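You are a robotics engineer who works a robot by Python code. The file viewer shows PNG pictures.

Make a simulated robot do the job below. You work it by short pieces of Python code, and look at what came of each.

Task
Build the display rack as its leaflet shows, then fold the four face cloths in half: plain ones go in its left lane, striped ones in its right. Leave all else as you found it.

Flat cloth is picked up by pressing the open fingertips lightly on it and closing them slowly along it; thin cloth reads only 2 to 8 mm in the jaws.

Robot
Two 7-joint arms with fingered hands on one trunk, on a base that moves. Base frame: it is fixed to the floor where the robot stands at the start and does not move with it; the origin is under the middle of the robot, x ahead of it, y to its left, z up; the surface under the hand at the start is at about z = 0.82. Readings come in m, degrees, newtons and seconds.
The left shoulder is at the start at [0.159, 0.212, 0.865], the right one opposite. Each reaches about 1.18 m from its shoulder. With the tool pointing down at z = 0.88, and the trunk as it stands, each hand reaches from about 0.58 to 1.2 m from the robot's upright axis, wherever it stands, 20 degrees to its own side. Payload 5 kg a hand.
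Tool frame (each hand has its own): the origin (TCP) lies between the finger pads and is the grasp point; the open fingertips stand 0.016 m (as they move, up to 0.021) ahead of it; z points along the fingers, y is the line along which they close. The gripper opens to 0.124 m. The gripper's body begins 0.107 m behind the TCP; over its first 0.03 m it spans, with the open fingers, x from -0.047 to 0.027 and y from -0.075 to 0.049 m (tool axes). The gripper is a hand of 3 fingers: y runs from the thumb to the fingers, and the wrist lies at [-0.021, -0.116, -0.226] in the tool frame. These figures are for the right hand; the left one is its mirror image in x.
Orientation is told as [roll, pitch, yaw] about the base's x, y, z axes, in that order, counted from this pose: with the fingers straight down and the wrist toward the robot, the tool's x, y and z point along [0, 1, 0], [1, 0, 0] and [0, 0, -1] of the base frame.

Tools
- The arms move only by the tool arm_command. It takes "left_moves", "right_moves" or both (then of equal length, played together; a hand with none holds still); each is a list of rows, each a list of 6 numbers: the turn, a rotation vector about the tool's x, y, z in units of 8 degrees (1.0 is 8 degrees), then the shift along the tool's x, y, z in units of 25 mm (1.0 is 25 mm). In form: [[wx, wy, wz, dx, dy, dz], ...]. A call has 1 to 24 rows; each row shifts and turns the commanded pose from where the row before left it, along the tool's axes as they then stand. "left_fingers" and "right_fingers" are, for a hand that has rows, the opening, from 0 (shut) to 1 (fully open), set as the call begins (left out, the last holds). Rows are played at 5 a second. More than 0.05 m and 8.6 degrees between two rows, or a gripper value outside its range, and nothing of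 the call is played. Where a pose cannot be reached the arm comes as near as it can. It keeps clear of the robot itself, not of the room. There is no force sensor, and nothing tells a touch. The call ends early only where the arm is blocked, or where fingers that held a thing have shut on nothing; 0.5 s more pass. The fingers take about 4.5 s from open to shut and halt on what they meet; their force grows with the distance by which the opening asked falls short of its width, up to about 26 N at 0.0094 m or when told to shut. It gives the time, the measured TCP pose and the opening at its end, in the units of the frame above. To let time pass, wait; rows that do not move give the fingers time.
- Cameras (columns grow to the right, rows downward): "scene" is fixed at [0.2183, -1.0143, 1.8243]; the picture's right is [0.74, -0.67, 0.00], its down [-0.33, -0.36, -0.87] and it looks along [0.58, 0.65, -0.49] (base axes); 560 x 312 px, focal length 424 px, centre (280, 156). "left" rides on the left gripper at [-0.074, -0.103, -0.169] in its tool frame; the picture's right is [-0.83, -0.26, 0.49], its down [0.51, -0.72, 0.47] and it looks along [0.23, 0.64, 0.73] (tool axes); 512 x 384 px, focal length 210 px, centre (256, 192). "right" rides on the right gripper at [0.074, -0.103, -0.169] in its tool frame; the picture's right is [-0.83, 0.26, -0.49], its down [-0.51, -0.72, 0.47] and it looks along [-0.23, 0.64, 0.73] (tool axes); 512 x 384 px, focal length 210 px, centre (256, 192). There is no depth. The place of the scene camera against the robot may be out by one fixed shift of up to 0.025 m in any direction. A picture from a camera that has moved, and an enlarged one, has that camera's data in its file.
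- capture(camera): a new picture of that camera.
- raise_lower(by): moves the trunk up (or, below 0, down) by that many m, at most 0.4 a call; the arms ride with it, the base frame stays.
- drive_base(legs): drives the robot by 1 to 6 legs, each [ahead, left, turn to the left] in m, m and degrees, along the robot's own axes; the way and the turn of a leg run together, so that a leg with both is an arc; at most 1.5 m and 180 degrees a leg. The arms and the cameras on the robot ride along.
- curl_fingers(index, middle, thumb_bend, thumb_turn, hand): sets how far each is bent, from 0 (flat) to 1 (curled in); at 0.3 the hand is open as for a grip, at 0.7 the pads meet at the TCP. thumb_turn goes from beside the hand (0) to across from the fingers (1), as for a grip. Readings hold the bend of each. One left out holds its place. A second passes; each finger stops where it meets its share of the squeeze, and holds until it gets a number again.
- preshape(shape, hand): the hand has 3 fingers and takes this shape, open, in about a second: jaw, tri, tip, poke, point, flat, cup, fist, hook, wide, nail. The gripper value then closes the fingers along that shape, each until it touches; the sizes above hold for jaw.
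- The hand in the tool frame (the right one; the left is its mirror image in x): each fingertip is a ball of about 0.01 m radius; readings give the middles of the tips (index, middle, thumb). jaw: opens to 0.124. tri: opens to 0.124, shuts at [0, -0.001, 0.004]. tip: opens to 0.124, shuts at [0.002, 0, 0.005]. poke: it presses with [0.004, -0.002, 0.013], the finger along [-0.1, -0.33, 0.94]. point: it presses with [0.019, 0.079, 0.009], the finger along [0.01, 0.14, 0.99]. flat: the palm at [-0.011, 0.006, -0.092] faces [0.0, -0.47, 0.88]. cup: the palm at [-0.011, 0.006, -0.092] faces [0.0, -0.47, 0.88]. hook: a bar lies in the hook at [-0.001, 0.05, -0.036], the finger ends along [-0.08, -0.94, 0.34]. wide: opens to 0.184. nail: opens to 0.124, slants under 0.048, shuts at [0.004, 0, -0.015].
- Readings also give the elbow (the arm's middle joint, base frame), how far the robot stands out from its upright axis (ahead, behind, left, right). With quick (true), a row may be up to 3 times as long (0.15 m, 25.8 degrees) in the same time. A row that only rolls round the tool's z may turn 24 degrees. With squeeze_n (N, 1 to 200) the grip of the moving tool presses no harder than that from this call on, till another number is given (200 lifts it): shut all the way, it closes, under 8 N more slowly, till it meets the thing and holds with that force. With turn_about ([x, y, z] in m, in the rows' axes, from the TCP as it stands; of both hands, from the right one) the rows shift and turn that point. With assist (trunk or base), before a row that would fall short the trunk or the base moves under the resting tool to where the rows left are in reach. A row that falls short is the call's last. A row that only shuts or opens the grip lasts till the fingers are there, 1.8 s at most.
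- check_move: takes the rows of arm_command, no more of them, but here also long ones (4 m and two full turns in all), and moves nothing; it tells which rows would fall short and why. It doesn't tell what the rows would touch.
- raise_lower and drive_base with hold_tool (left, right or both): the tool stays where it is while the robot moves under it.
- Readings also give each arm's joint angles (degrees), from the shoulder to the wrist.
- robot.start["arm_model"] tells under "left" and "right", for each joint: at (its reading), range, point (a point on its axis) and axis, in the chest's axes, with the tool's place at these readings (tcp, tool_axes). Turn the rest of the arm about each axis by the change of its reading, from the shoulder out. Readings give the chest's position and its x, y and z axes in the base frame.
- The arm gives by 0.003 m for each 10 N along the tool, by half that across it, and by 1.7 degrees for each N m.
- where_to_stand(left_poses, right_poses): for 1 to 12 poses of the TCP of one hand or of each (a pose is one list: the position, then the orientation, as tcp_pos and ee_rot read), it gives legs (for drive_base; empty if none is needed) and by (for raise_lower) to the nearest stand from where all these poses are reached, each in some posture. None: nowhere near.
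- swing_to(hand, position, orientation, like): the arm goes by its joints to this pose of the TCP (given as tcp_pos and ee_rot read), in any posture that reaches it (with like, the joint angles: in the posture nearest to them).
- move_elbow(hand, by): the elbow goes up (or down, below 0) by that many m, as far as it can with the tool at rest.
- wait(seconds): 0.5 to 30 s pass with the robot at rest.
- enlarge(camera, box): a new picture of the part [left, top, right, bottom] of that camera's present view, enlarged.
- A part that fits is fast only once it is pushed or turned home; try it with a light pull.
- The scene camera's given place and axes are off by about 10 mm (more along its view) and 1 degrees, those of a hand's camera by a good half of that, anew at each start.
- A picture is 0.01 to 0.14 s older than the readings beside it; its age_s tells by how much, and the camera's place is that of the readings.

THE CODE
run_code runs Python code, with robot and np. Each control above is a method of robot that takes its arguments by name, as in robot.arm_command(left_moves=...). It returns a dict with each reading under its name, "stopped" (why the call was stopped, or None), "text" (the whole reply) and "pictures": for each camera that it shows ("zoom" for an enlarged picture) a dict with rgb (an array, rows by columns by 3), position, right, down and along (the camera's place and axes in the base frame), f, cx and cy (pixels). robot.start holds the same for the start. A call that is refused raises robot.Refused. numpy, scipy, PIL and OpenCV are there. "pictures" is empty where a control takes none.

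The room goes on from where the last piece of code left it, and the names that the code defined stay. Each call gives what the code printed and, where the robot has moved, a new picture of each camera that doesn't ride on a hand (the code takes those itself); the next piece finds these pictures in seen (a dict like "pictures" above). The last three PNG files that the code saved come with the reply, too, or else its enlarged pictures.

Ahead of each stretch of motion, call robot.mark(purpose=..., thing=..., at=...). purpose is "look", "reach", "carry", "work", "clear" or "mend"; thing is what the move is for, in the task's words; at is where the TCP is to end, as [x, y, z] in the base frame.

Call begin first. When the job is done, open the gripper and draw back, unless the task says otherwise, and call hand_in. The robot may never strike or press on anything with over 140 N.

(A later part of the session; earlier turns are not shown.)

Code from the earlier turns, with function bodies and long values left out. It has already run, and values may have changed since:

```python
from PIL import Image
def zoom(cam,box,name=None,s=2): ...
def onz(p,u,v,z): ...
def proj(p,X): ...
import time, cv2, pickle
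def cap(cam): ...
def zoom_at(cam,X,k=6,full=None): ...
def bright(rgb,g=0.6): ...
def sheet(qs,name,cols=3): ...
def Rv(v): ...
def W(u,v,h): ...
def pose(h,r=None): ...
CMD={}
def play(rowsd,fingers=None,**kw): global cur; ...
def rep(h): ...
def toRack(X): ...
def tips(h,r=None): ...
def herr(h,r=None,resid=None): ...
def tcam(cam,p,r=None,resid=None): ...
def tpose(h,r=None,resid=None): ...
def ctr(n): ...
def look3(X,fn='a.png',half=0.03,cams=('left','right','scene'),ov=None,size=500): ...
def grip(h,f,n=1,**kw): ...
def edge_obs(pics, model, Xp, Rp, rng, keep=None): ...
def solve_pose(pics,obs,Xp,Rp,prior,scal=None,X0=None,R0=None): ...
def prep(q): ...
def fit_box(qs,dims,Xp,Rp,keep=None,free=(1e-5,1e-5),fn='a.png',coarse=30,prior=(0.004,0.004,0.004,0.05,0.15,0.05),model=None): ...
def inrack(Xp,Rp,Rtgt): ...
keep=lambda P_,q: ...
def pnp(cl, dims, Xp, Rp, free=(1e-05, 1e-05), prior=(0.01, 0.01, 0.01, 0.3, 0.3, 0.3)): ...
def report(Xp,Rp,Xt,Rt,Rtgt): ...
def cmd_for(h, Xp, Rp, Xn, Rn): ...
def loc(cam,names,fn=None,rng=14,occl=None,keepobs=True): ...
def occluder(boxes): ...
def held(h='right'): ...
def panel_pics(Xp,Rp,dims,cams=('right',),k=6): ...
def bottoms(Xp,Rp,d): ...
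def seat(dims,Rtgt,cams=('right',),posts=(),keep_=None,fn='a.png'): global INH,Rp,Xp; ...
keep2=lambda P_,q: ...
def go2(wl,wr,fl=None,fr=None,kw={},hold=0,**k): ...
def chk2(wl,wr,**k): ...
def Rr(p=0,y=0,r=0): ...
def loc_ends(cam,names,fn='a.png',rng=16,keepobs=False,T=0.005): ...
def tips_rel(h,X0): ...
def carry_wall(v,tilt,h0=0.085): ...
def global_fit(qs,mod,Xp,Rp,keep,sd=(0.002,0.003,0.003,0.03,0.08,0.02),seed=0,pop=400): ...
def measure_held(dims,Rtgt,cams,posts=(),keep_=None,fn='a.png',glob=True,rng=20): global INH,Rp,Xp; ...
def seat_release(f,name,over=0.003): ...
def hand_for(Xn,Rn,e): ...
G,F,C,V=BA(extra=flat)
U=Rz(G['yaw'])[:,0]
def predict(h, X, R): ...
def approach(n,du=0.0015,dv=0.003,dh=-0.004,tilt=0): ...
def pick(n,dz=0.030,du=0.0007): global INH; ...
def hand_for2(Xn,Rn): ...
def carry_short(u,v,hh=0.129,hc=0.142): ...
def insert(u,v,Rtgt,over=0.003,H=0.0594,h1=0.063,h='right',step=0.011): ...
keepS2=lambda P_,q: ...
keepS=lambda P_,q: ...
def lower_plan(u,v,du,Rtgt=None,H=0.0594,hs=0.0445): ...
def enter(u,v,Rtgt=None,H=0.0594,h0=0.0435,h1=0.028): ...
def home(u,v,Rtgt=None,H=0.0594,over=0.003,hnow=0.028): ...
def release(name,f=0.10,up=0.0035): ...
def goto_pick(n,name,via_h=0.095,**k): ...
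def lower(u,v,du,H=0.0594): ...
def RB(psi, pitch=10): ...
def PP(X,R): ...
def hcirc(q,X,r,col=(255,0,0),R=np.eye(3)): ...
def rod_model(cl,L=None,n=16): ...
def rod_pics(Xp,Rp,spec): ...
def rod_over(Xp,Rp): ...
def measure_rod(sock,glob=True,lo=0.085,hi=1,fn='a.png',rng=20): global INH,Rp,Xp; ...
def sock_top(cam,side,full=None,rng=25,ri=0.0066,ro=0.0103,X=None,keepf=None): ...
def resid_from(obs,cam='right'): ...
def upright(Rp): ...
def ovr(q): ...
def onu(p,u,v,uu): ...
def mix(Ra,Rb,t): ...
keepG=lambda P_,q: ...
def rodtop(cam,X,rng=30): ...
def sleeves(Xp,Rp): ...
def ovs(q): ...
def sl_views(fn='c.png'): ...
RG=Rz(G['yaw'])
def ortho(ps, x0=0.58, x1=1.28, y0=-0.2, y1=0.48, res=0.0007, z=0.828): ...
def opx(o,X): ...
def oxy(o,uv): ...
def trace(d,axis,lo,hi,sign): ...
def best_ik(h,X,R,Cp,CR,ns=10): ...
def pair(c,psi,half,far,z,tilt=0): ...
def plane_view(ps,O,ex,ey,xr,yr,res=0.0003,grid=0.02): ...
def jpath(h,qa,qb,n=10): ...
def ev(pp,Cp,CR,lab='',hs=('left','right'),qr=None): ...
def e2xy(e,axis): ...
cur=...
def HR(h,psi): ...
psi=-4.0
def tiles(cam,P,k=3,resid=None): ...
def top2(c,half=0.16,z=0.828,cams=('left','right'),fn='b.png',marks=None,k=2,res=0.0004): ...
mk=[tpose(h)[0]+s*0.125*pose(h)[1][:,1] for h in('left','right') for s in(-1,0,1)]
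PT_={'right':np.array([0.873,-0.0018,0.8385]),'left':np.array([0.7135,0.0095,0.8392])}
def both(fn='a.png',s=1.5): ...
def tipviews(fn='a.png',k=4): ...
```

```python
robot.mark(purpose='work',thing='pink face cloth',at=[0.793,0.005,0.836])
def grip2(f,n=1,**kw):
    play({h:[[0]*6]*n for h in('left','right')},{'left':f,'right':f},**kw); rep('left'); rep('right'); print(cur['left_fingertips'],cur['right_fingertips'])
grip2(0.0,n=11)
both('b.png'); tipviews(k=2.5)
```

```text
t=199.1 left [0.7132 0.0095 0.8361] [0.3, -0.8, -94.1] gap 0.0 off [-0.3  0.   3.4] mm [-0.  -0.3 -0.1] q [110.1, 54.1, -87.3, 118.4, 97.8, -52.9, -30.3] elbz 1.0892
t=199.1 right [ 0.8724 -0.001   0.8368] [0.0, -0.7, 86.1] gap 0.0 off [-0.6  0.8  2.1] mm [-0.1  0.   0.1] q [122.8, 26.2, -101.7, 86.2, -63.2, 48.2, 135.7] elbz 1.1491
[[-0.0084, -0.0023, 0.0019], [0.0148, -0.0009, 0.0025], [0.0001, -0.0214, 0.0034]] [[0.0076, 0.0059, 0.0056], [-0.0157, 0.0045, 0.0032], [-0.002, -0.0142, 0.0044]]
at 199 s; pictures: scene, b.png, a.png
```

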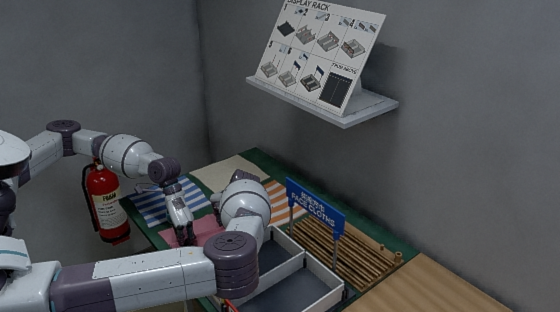

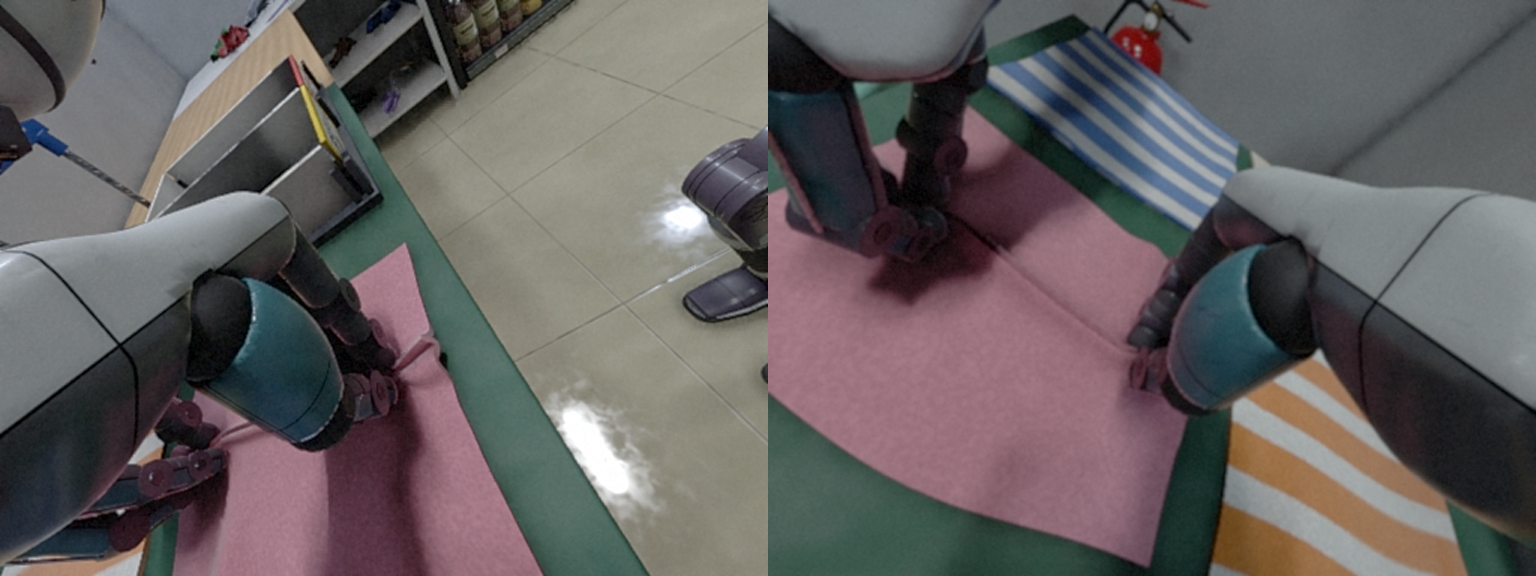

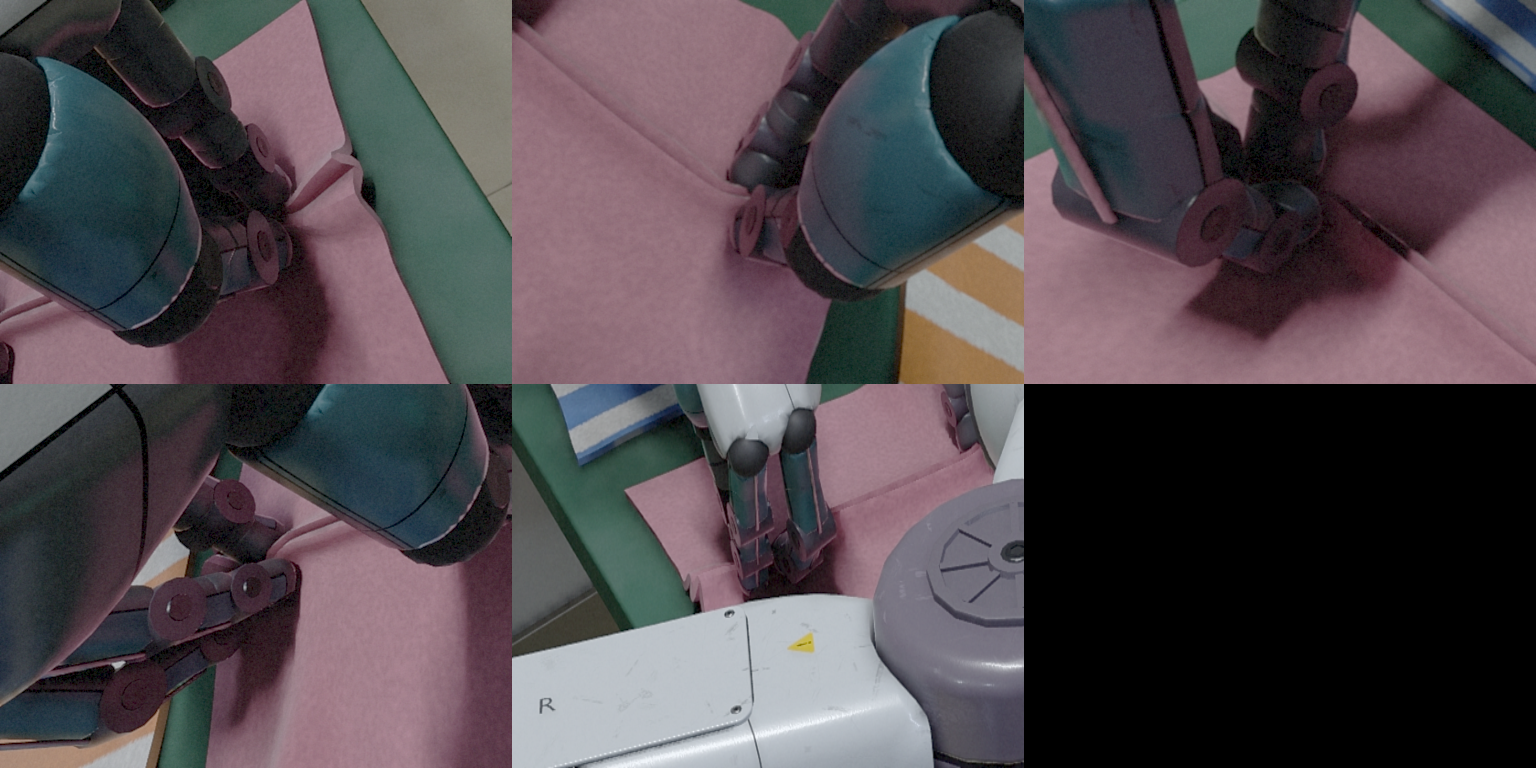

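```python
OO=top2((0.793,0.005),marks=mk,fn='b.png')
qs=[]
for cam,uv in(('left',(275,240)),('left',(145,295)),('right',(225,225)),('right',(135,150))):
    z=zoom_at(cam,np.array(uv,float),6); q=dict(z); q['rgb']=cv2.resize(bright(z['rgb'],0.5),(768,576),interpolation=cv2.INTER_CUBIC); qs.append(q)
sheet(qs,'a.png',cols=2)
z=zoom_at('scene',np.array([195.,232]),6); Image.fromarray(bright(z['rgb'],0.7)).resize((1400,780),Image.BICUBIC).save('c.png')
print(cur['left_bend'],cur['right_bend'])
```

```text
[0.71, 0.72, 0.61, 1.0] [0.7, 0.71, 0.68, 1.0]
at 199 s; pictures: b.png, a.png, c.png
```

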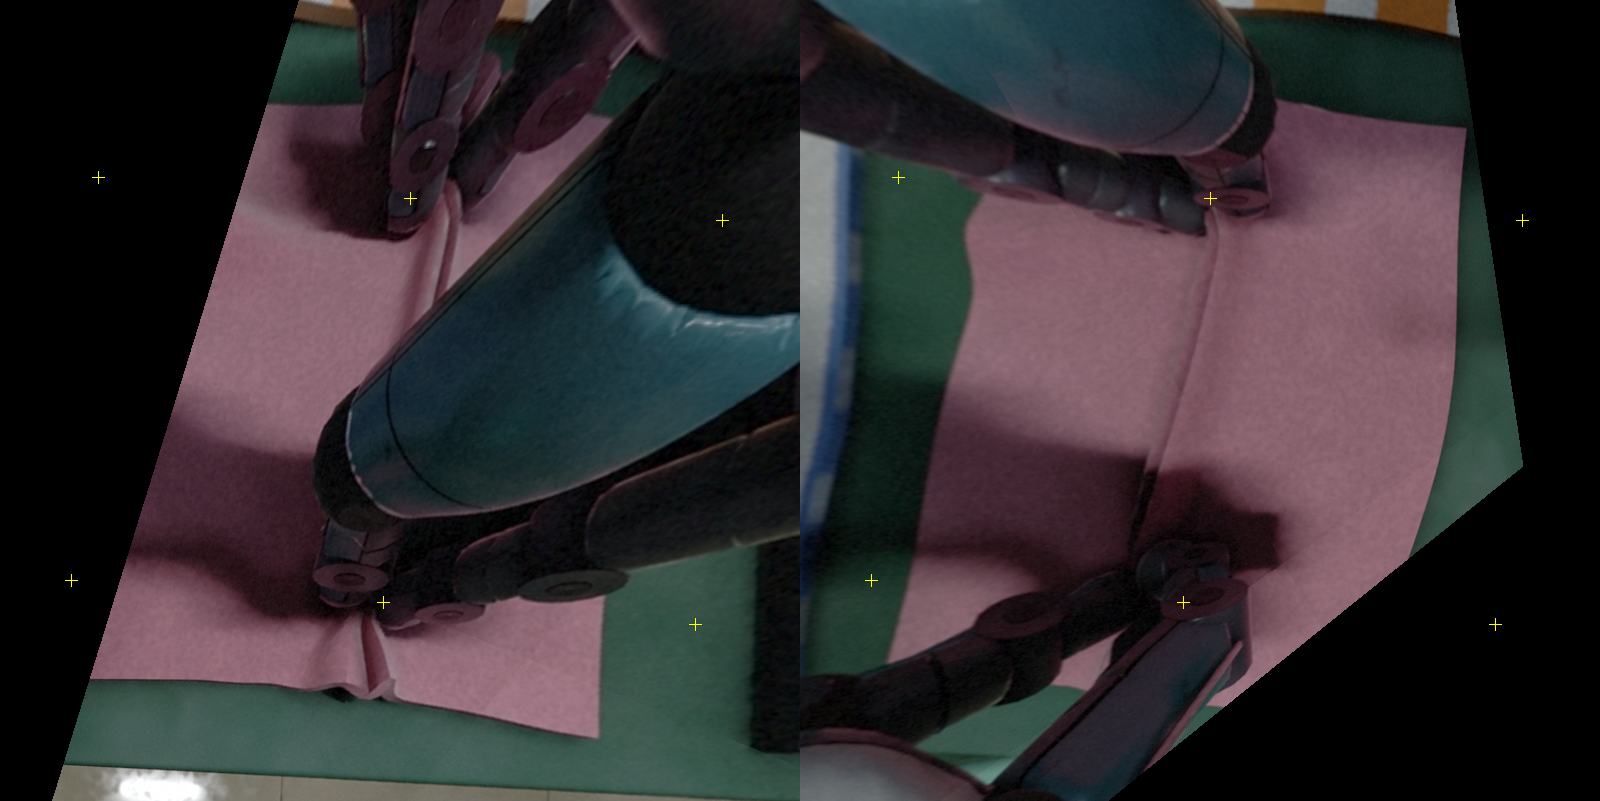

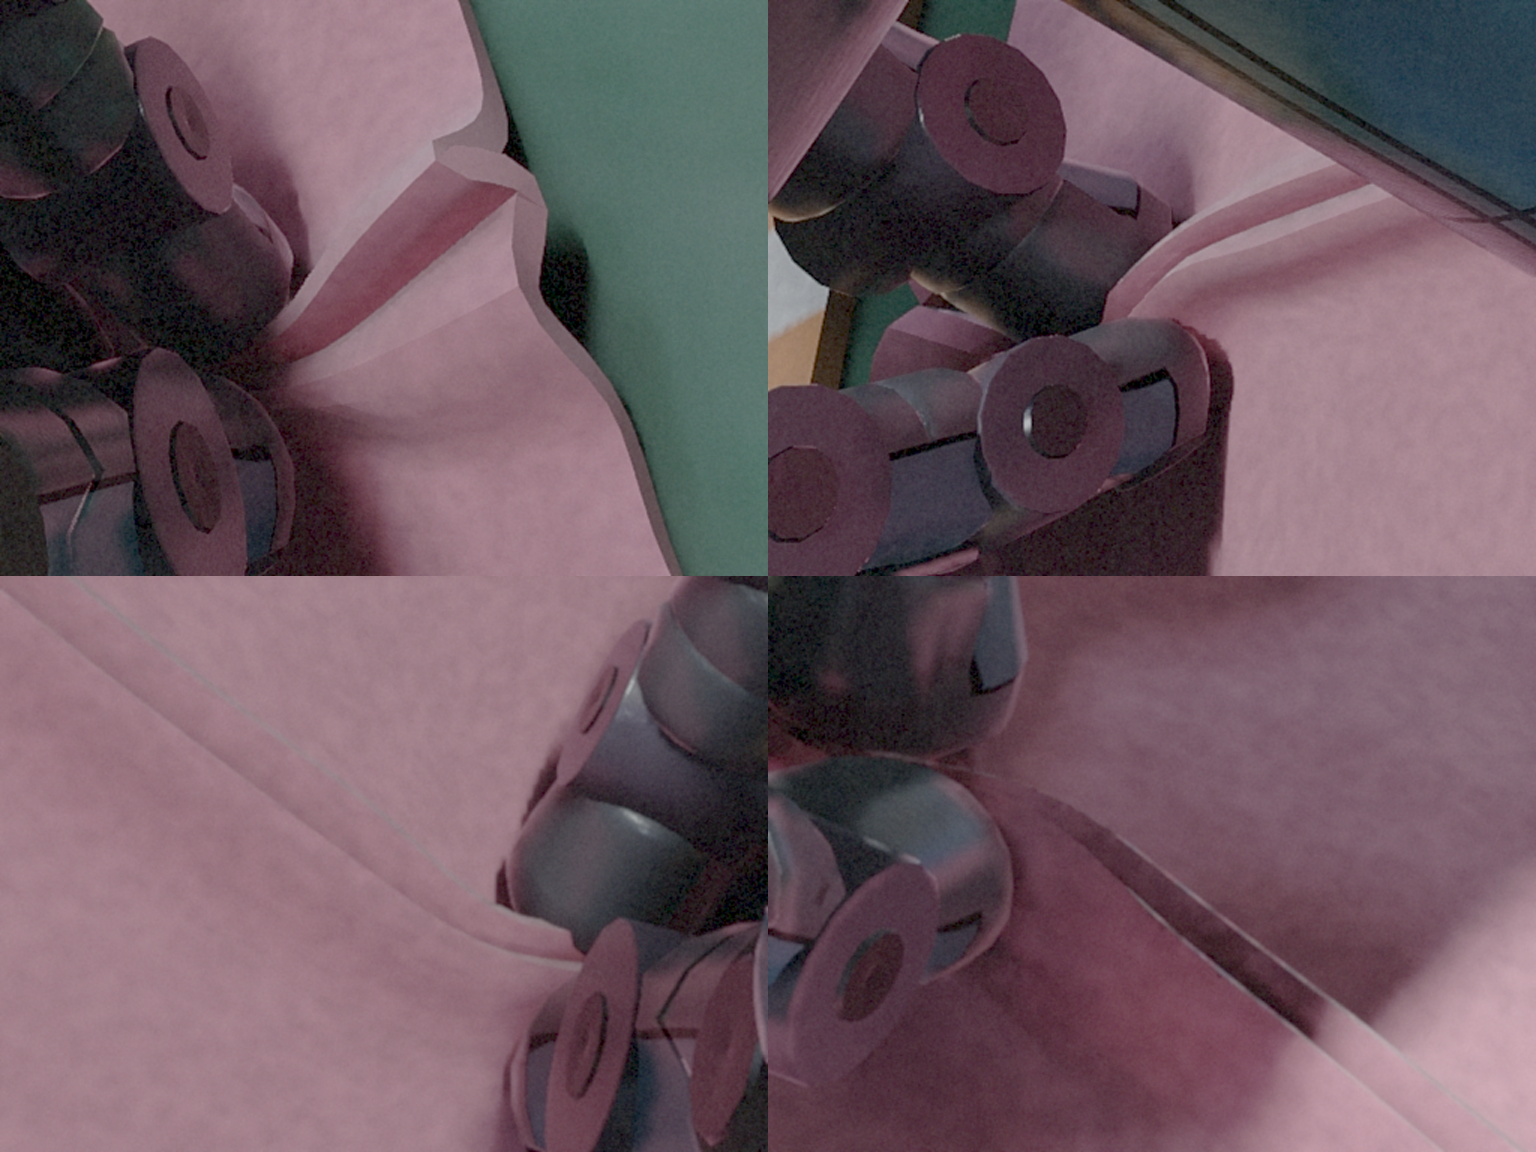

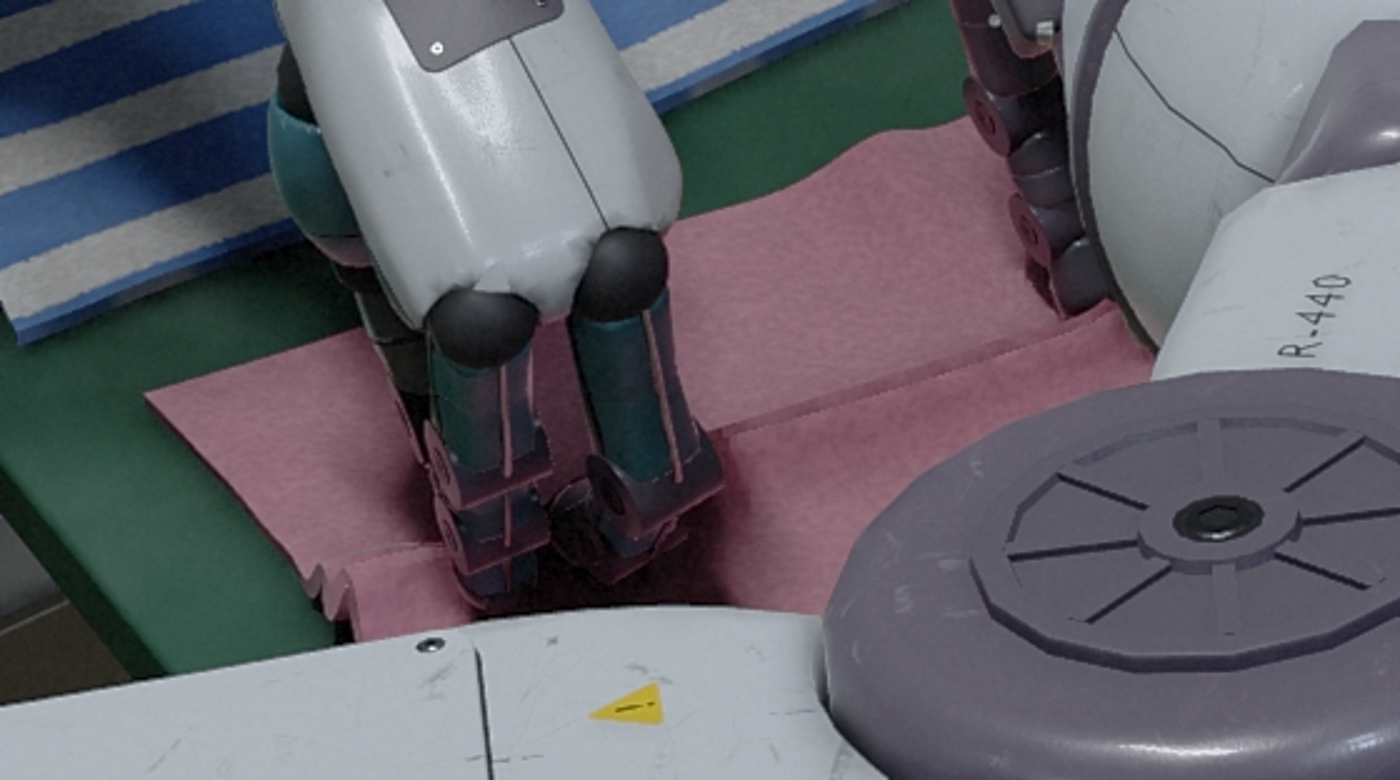

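```python
robot.mark(purpose='work',thing='pink face cloth',at=[0.793,0.005,1.02])
up=lambda h,dz:(CMD[h][0]+[0,0,dz],CMD[h][1])
go2([up('left',0.05)],[up('right',0.05)],n=6)
print(cur['left_fingertips'],cur['right_fingertips']); both('a.png')
```

```text
t=200.8 left [0.714  0.0106 0.8836] [0.2, -0.8, -94.1] gap 0.0 off [0.5 1.1 0.9] mm [-0.  -0.2 -0.1] q [113.6, 54.6, -85.3, 119.4, 101.2, -55.9, -28.9] elbz 1.1099
t=200.8 right [ 0.8715 -0.0018  0.8827] [0.2, -0.7, 86.1] gap 0.0 off [-1.5  0.  -2. ] mm [-0.1  0.2  0.1] q [125.8, 26.8, -100.3, 87.3, -61.9, 50.9, 137.4] elbz 1.1731
[[-0.0084, -0.0023, 0.0019], [0.0148, -0.0009, 0.0025], [0.0004, -0.0211, 0.0022]] [[0.0076, 0.0059, 0.0056], [-0.0157, 0.0045, 0.0032], [-0.002, -0.0142, 0.0044]]
at 201 s; pictures: scene, a.png
```

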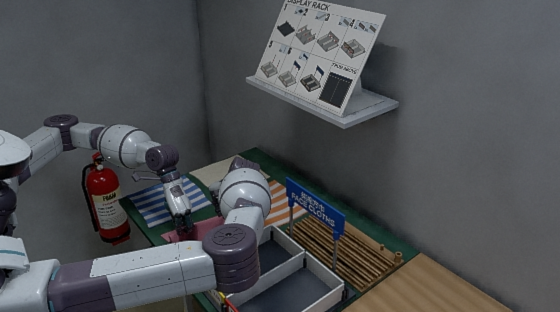

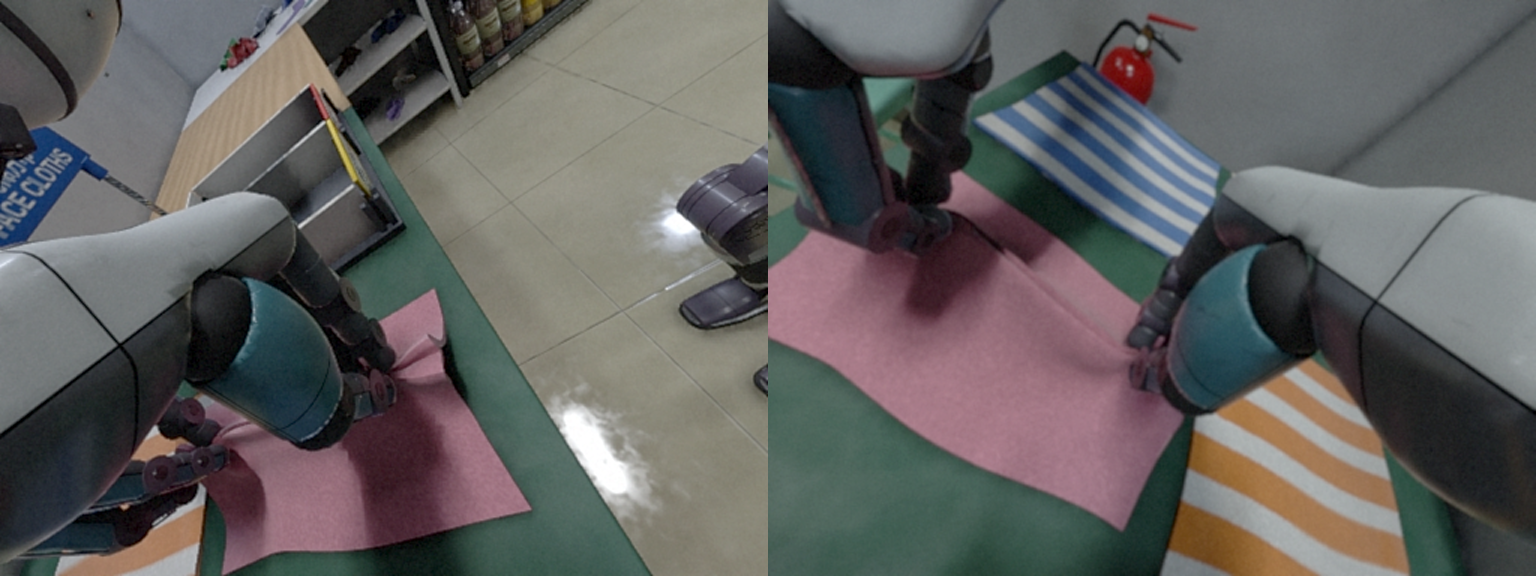

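```python
def poff(h):
    t=np.array(cur[h+'_fingertips']); return np.array([0,((t[0,1]+t[1,1])/2+t[2,1])/2,0.004])
EZ={'left':np.array([0,0,0.0]),'right':np.array([0,0,0.0])}
def lanep(v,hh,far,half=0.08,uc=0.0,tilt=0,off=None):
    # TCP commands that put the two pinch points at (uc+-half, v, hh) of the rack
    out={}
    for h in('left','right'):
        R=Rv(U*np.radians(tilt))@HR(h,np.degrees(G['yaw'])); X=W(uc+(half if h==far else -half),v,hh)-R@(off[h] if off else poff(h))
        out[h]=(X-herr(h)[1][:3],R)
    return out
OFF={h:poff(h) for h in('left','right')}; print(OFF)
print('spacing',np.linalg.norm((pose('left')[0]+pose('left')[1]@OFF['left'])-(pose('right')[0]+pose('right')[1]@OFF['right'])))
a=lanep(0.305,0.185,'right',0.0805,off=OFF); b=lanep(0.125,0.195,'right',0.0805,off=OFF); print(a['left'][0],a['right'][0])
wl=[a['left'],b['left']]; wr=[a['right'],b['right']]
chk2(wl,wr,step=0.025,blend=0.035)
```

```text
{'left': array([ 0.    , -0.0114,  0.004 ]), 'right': array([ 0.    , -0.0045,  0.004 ])}
spacing 0.15886934738239736
[ 0.7365 -0.0303  1.0253] [ 0.8978 -0.0244  1.0236]
16 every row is in reach
left fingertips at the last pose, as now bent (base frame): [[0.717, -0.207, 1.033], [0.74, -0.21, 1.033], [0.726, -0.189, 1.034]]
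right fingertips at the last pose, as now bent (base frame): [[0.881, -0.198, 1.028], [0.904, -0.2, 1.029], [0.889, -0.218, 1.029]]
at 201 s; pictures: scene
```

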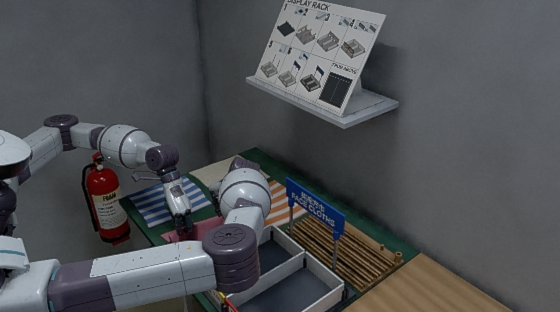

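```python
a=lanep(0.32,0.185,'right',0.080,uc=-0.02,off=OFF); b=lanep(0.125,0.195,'right',0.0803,off=OFF)
robot.mark(purpose='carry',thing='pink face cloth',at=W(0,0.06,0.03).tolist())
go2([a['left'],b['left']],[a['right'],b['right']],step=0.025,blend=0.035)
both('a.png'); z=zoom('scene',[170,170,390,312]); Image.fromarray(bright(z['rgb'],0.7)).resize((1320,852),Image.BICUBIC).save('b.png')
```

```text
t=204.4 left [ 0.7265 -0.21    1.0363] [0.3, -0.8, -93.2] gap 0.0 off [-0.5282  0.027   1.0356] mm [-0.  -0.3 -0.1] q [127.5, 27.6, -82.8, 105.7, 102.3, -60.5, -9.7] elbz 1.196
t=204.4 right [ 0.8872 -0.2046  1.0329] [0.1, -0.8, 86.7] gap 0.0 off [-0.7517 -0.4744 -0.7286] mm [ 0.   0.1 -0.2] q [133.3, 41.4, -94.1, 82.9, -52.1, 70.8, 124.8] elbz 1.222
at 205 s; pictures: scene, a.png, b.png
```

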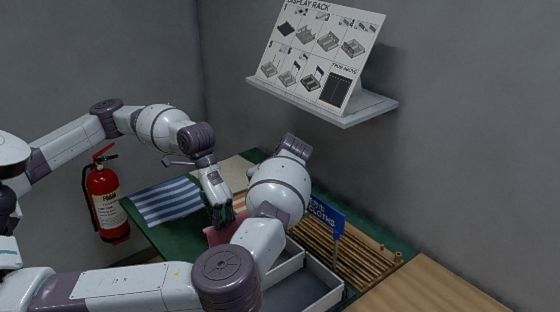

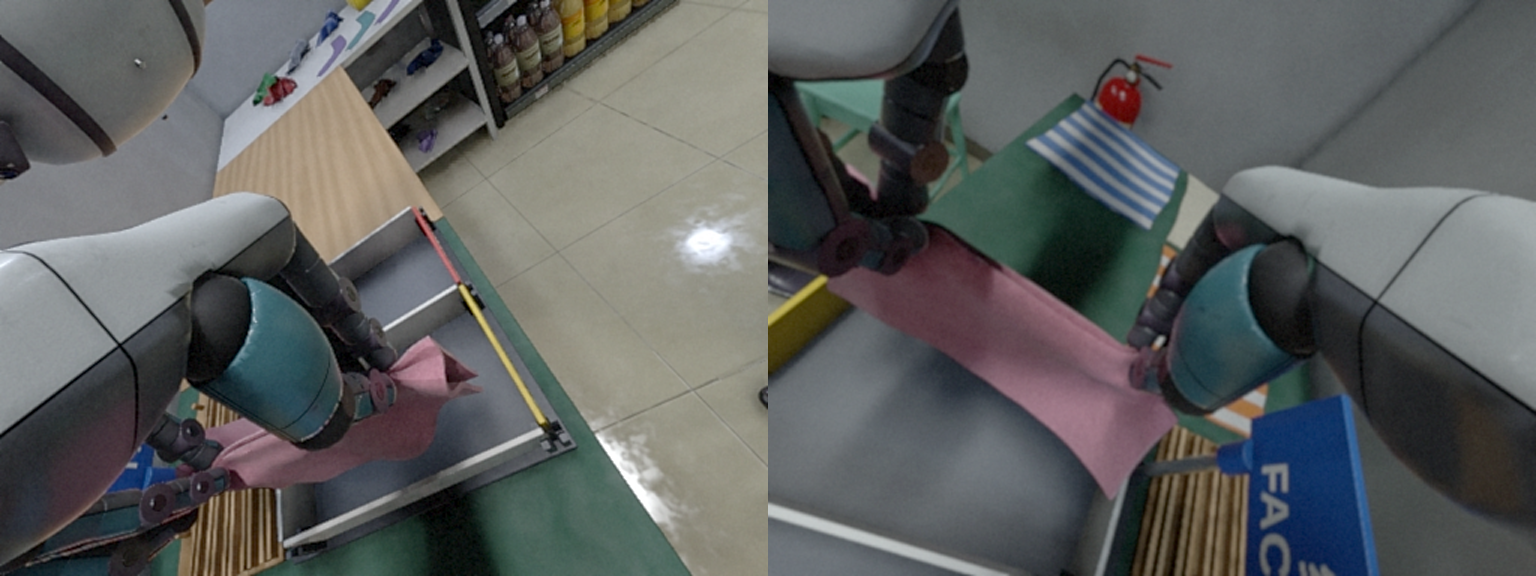

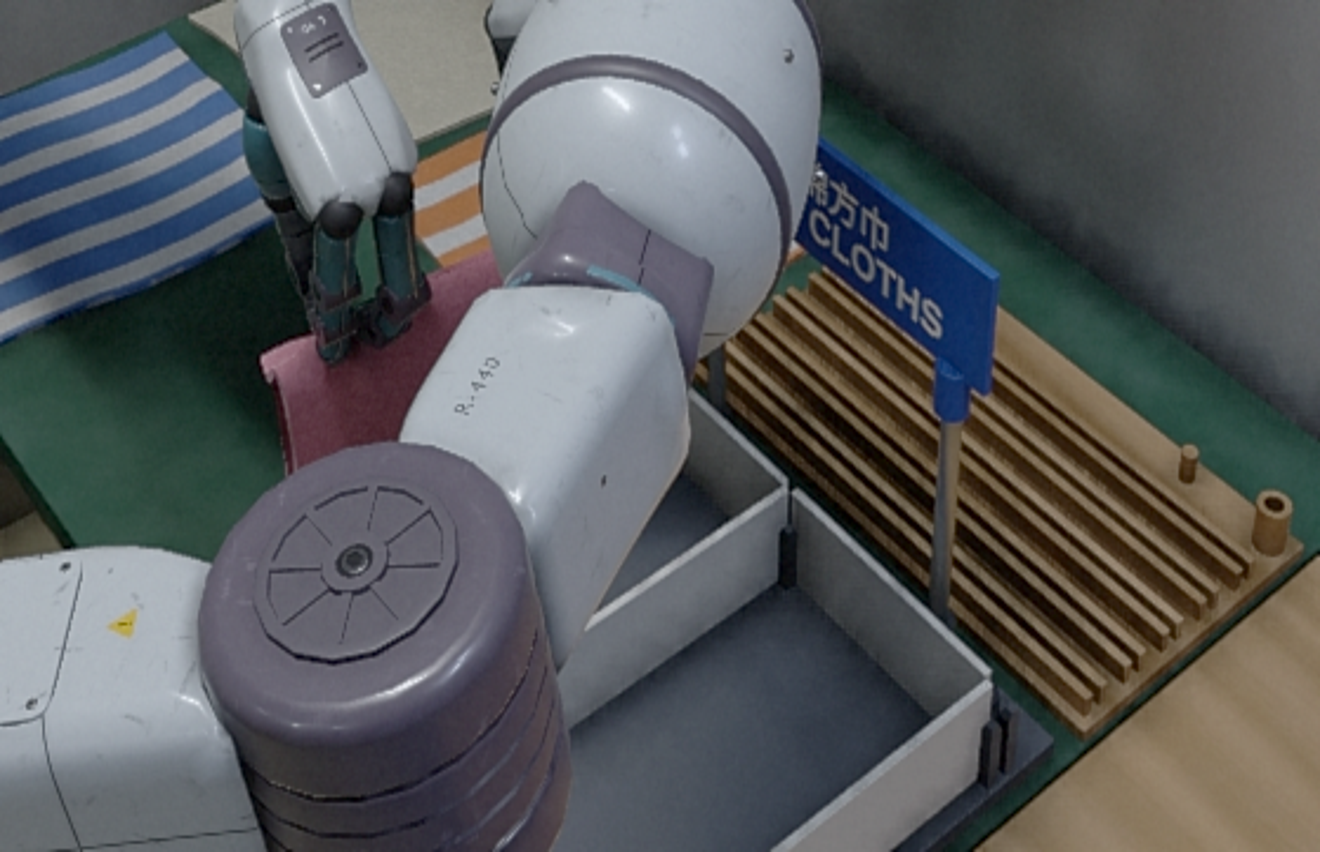

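```python
pl=tcam('left',cap('left')); pr=tcam('right',cap('right'))
zp=tpose('left')[0][2]-0.004
for nm,p,uv in(('nearA',pl,(475,375)),('nearB',pl,(482,390)),('hemL1',pl,(428,452)),('hemL2',pl,(355,462)),('hemL3',pl,(280,487)),('nearR',pr,(58,287)),('hemR1',pr,(180,355)),('hemR2',pr,(270,410)),('farR',pr,(345,498))):
    print(nm,[(toRack(onz(p,uv[0]/1.5,uv[1]/1.5,zp-d))*1000).round() for d in(0.095,0.105,0.115)])
def rackview(cams=('left','right'),hh=0.06,fn='b.png',vc=0.084,k=2,half=0.17):
    ims=[]
    for cam in cams:
        g=np.array([W(a,vc+b,hh) for a in np.linspace(-half,half,7) for b in np.linspace(-0.12,0.12,7)]); ps=tiles(cam,g,k if cam!='scene' else 4)
        im=plane_view(ps,W(0,vc,hh),-RG[:,1],-RG[:,0],(-0.12,0.12),(-half,half),res=0.0004,grid=0)
        for vv in(-0.0816,0.0816):
            j=int((0.12+vv)/0.0004); im[::4,j]=(255,255,0)
        for uu in(-0.1446,0.1446):
            i=int((half+uu)/0.0004); im[i,::4]=(255,255,0)
        ims.append(im)
    Image.fromarray(np.hstack(ims)).save(fn)
rackview(hh=0.06)
z=zoom_at('left',np.array([290.,260]),5); Image.fromarray(bright(z['rgb'],0.6)).resize((1024,768),Image.BICUBIC).save('a.png')
```

```text
nearA [array([-120.,  115.,  101.]), array([-119.,  111.,   91.]), array([-117.,  107.,   81.])]
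nearB [array([-120.,  129.,  101.]), array([-118.,  125.,   91.]), array([-117.,  122.,   81.])]
hemL1 [array([-58., 153., 101.]), array([-54., 151.,  91.]), array([-50., 149.,  81.])]
hemL2 [array([ 12., 136., 101.]), array([ 18., 133.,  91.]), array([ 25., 130.,  81.])]
hemL3 [array([102., 126., 101.]), array([112., 122.,  91.]), array([122., 119.,  81.])]
nearR [array([-120.,  113.,  101.]), array([-125.,  116.,   91.]), array([-130.,  119.,   81.])]
hemR1 [array([-32., 105., 101.]), array([-33., 108.,  91.]), array([-35., 111.,  81.])]
hemR2 [array([ 44.,  96., 101.]), array([45., 99., 91.]), array([ 46., 101.,  81.])]
farR [array([123.,  61., 101.]), array([127.,  62.,  91.]), array([132.,  64.,  81.])]
at 206 s; pictures: b.png, a.png
```

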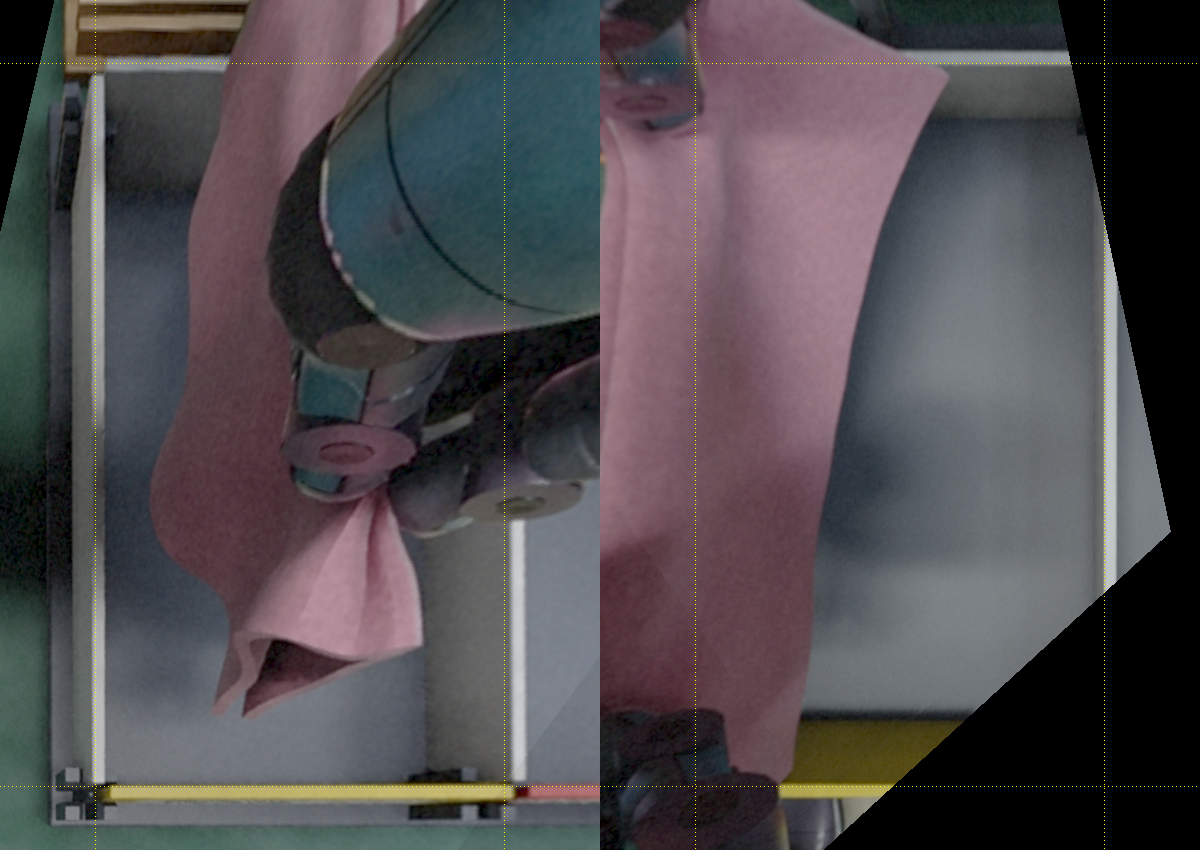

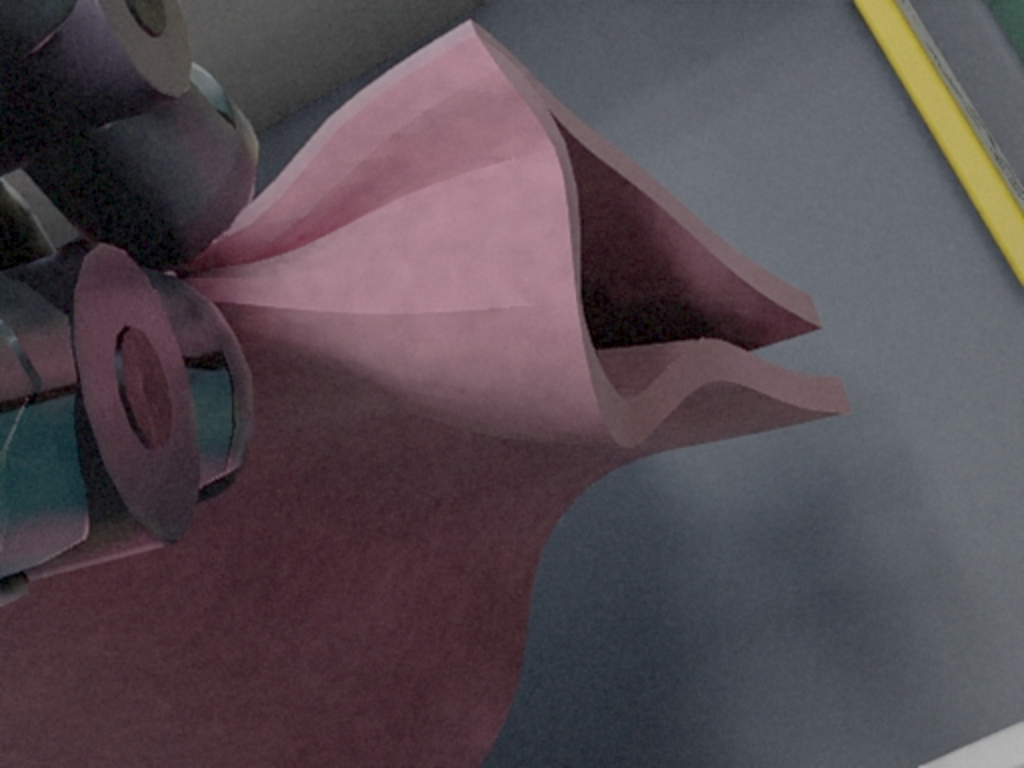

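```python
def lay_wps(pts,far,half,uc=0.0,dv={'left':0,'right':0}):
    L_={'left':[],'right':[]}
    for p in pts:
        a=lanep(p[0],p[1],far,half,uc=uc,tilt=p[2] if len(p)>2 else 0,off=OFF)
        for h in L_: L_[h].append((a[h][0]+RG[:,1]*dv[h],a[h][1]))
    return L_['left'],L_['right']
DV={'left':-0.002,'right':0.0}
wl,wr=lay_wps([(0.088,0.165),(0.075,0.128),(0.015,0.114)],'right',0.081,dv=DV)
chk2(wl,wr,step=0.018,blend=0.015)
go2(wl,wr,step=0.018,blend=0.015)
both('a.png'); z=zoom('scene',[170,170,390,312]); Image.fromarray(bright(z['rgb'],0.7)).resize((1320,852),Image.BICUBIC).save('b.png')
```

```text
11 every row is in reach
left fingertips at the last pose, as now bent (base frame): [[0.711, -0.319, 0.952], [0.734, -0.321, 0.952], [0.721, -0.302, 0.953]]
right fingertips at the last pose, as now bent (base frame): [[0.876, -0.308, 0.947], [0.899, -0.31, 0.948], [0.884, -0.328, 0.948]]
t=208.9 left [ 0.7206 -0.3214  0.9551] [0.4, -0.7, -93.2] gap 0.0 off [-0.1232  0.5235  0.7653] mm [ 0.1 -0.4 -0.1] q [123.0, 15.0, -87.7, 97.6, 93.8, -54.7, -5.7] elbz 1.1612
t=208.9 right [ 0.882  -0.3144  0.9517] [0.1, -0.8, 86.7] gap 0.0 off [-1.0733 -0.4211 -0.8993] mm [ 0.   0.1 -0.2] q [126.7, 48.7, -94.2, 80.6, -52.9, 72.2, 113.5] elbz 1.179
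at 209 s; pictures: scene, a.png, b.png
```

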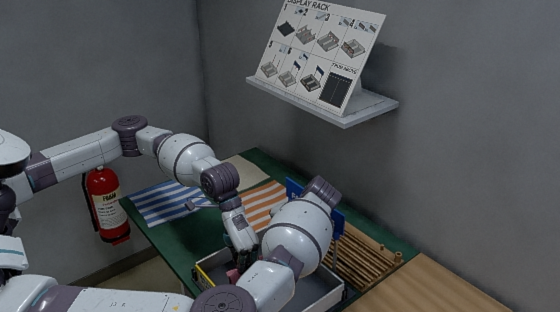

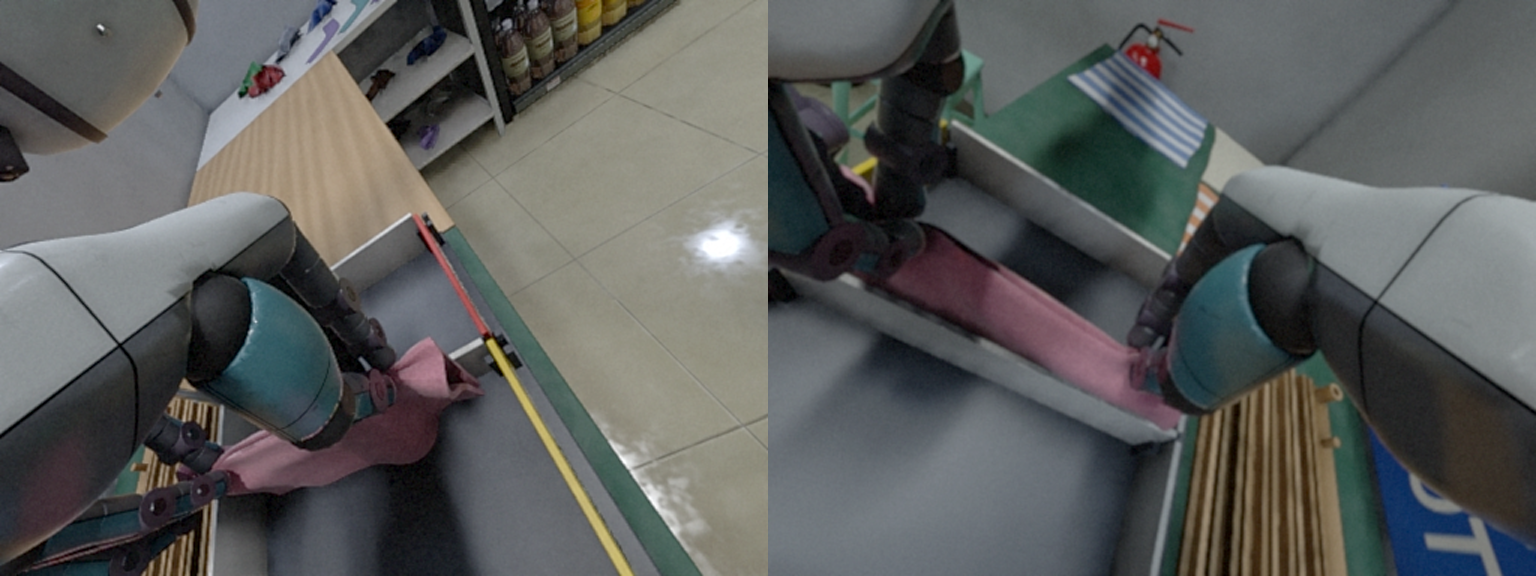

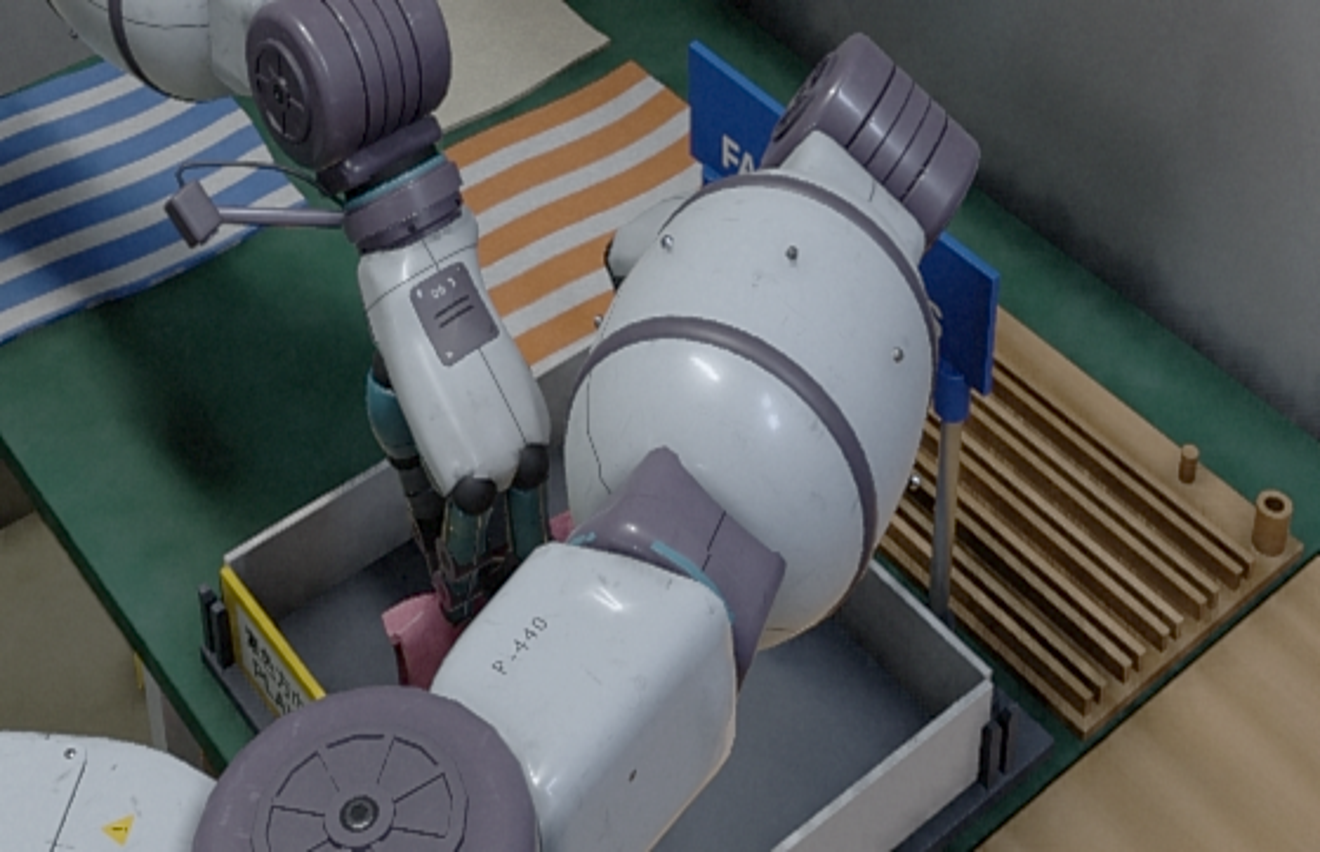

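```python
rackview(hh=0.008,cams=('left',),fn='b.png',k=3)
qs=[]
for cam,uv in(('left',(275,270)),('left',(160,305)),('right',(240,265)),('right',(100,180))):
    z=zoom_at(cam,np.array(uv,float),4); q=dict(z); q['rgb']=cv2.resize(bright(z['rgb'],0.5),(768,576),interpolation=cv2.INTER_CUBIC); qs.append(q)
sheet(qs,'a.png',cols=2)
```

```text
at 209 s; pictures: b.png, a.png
```

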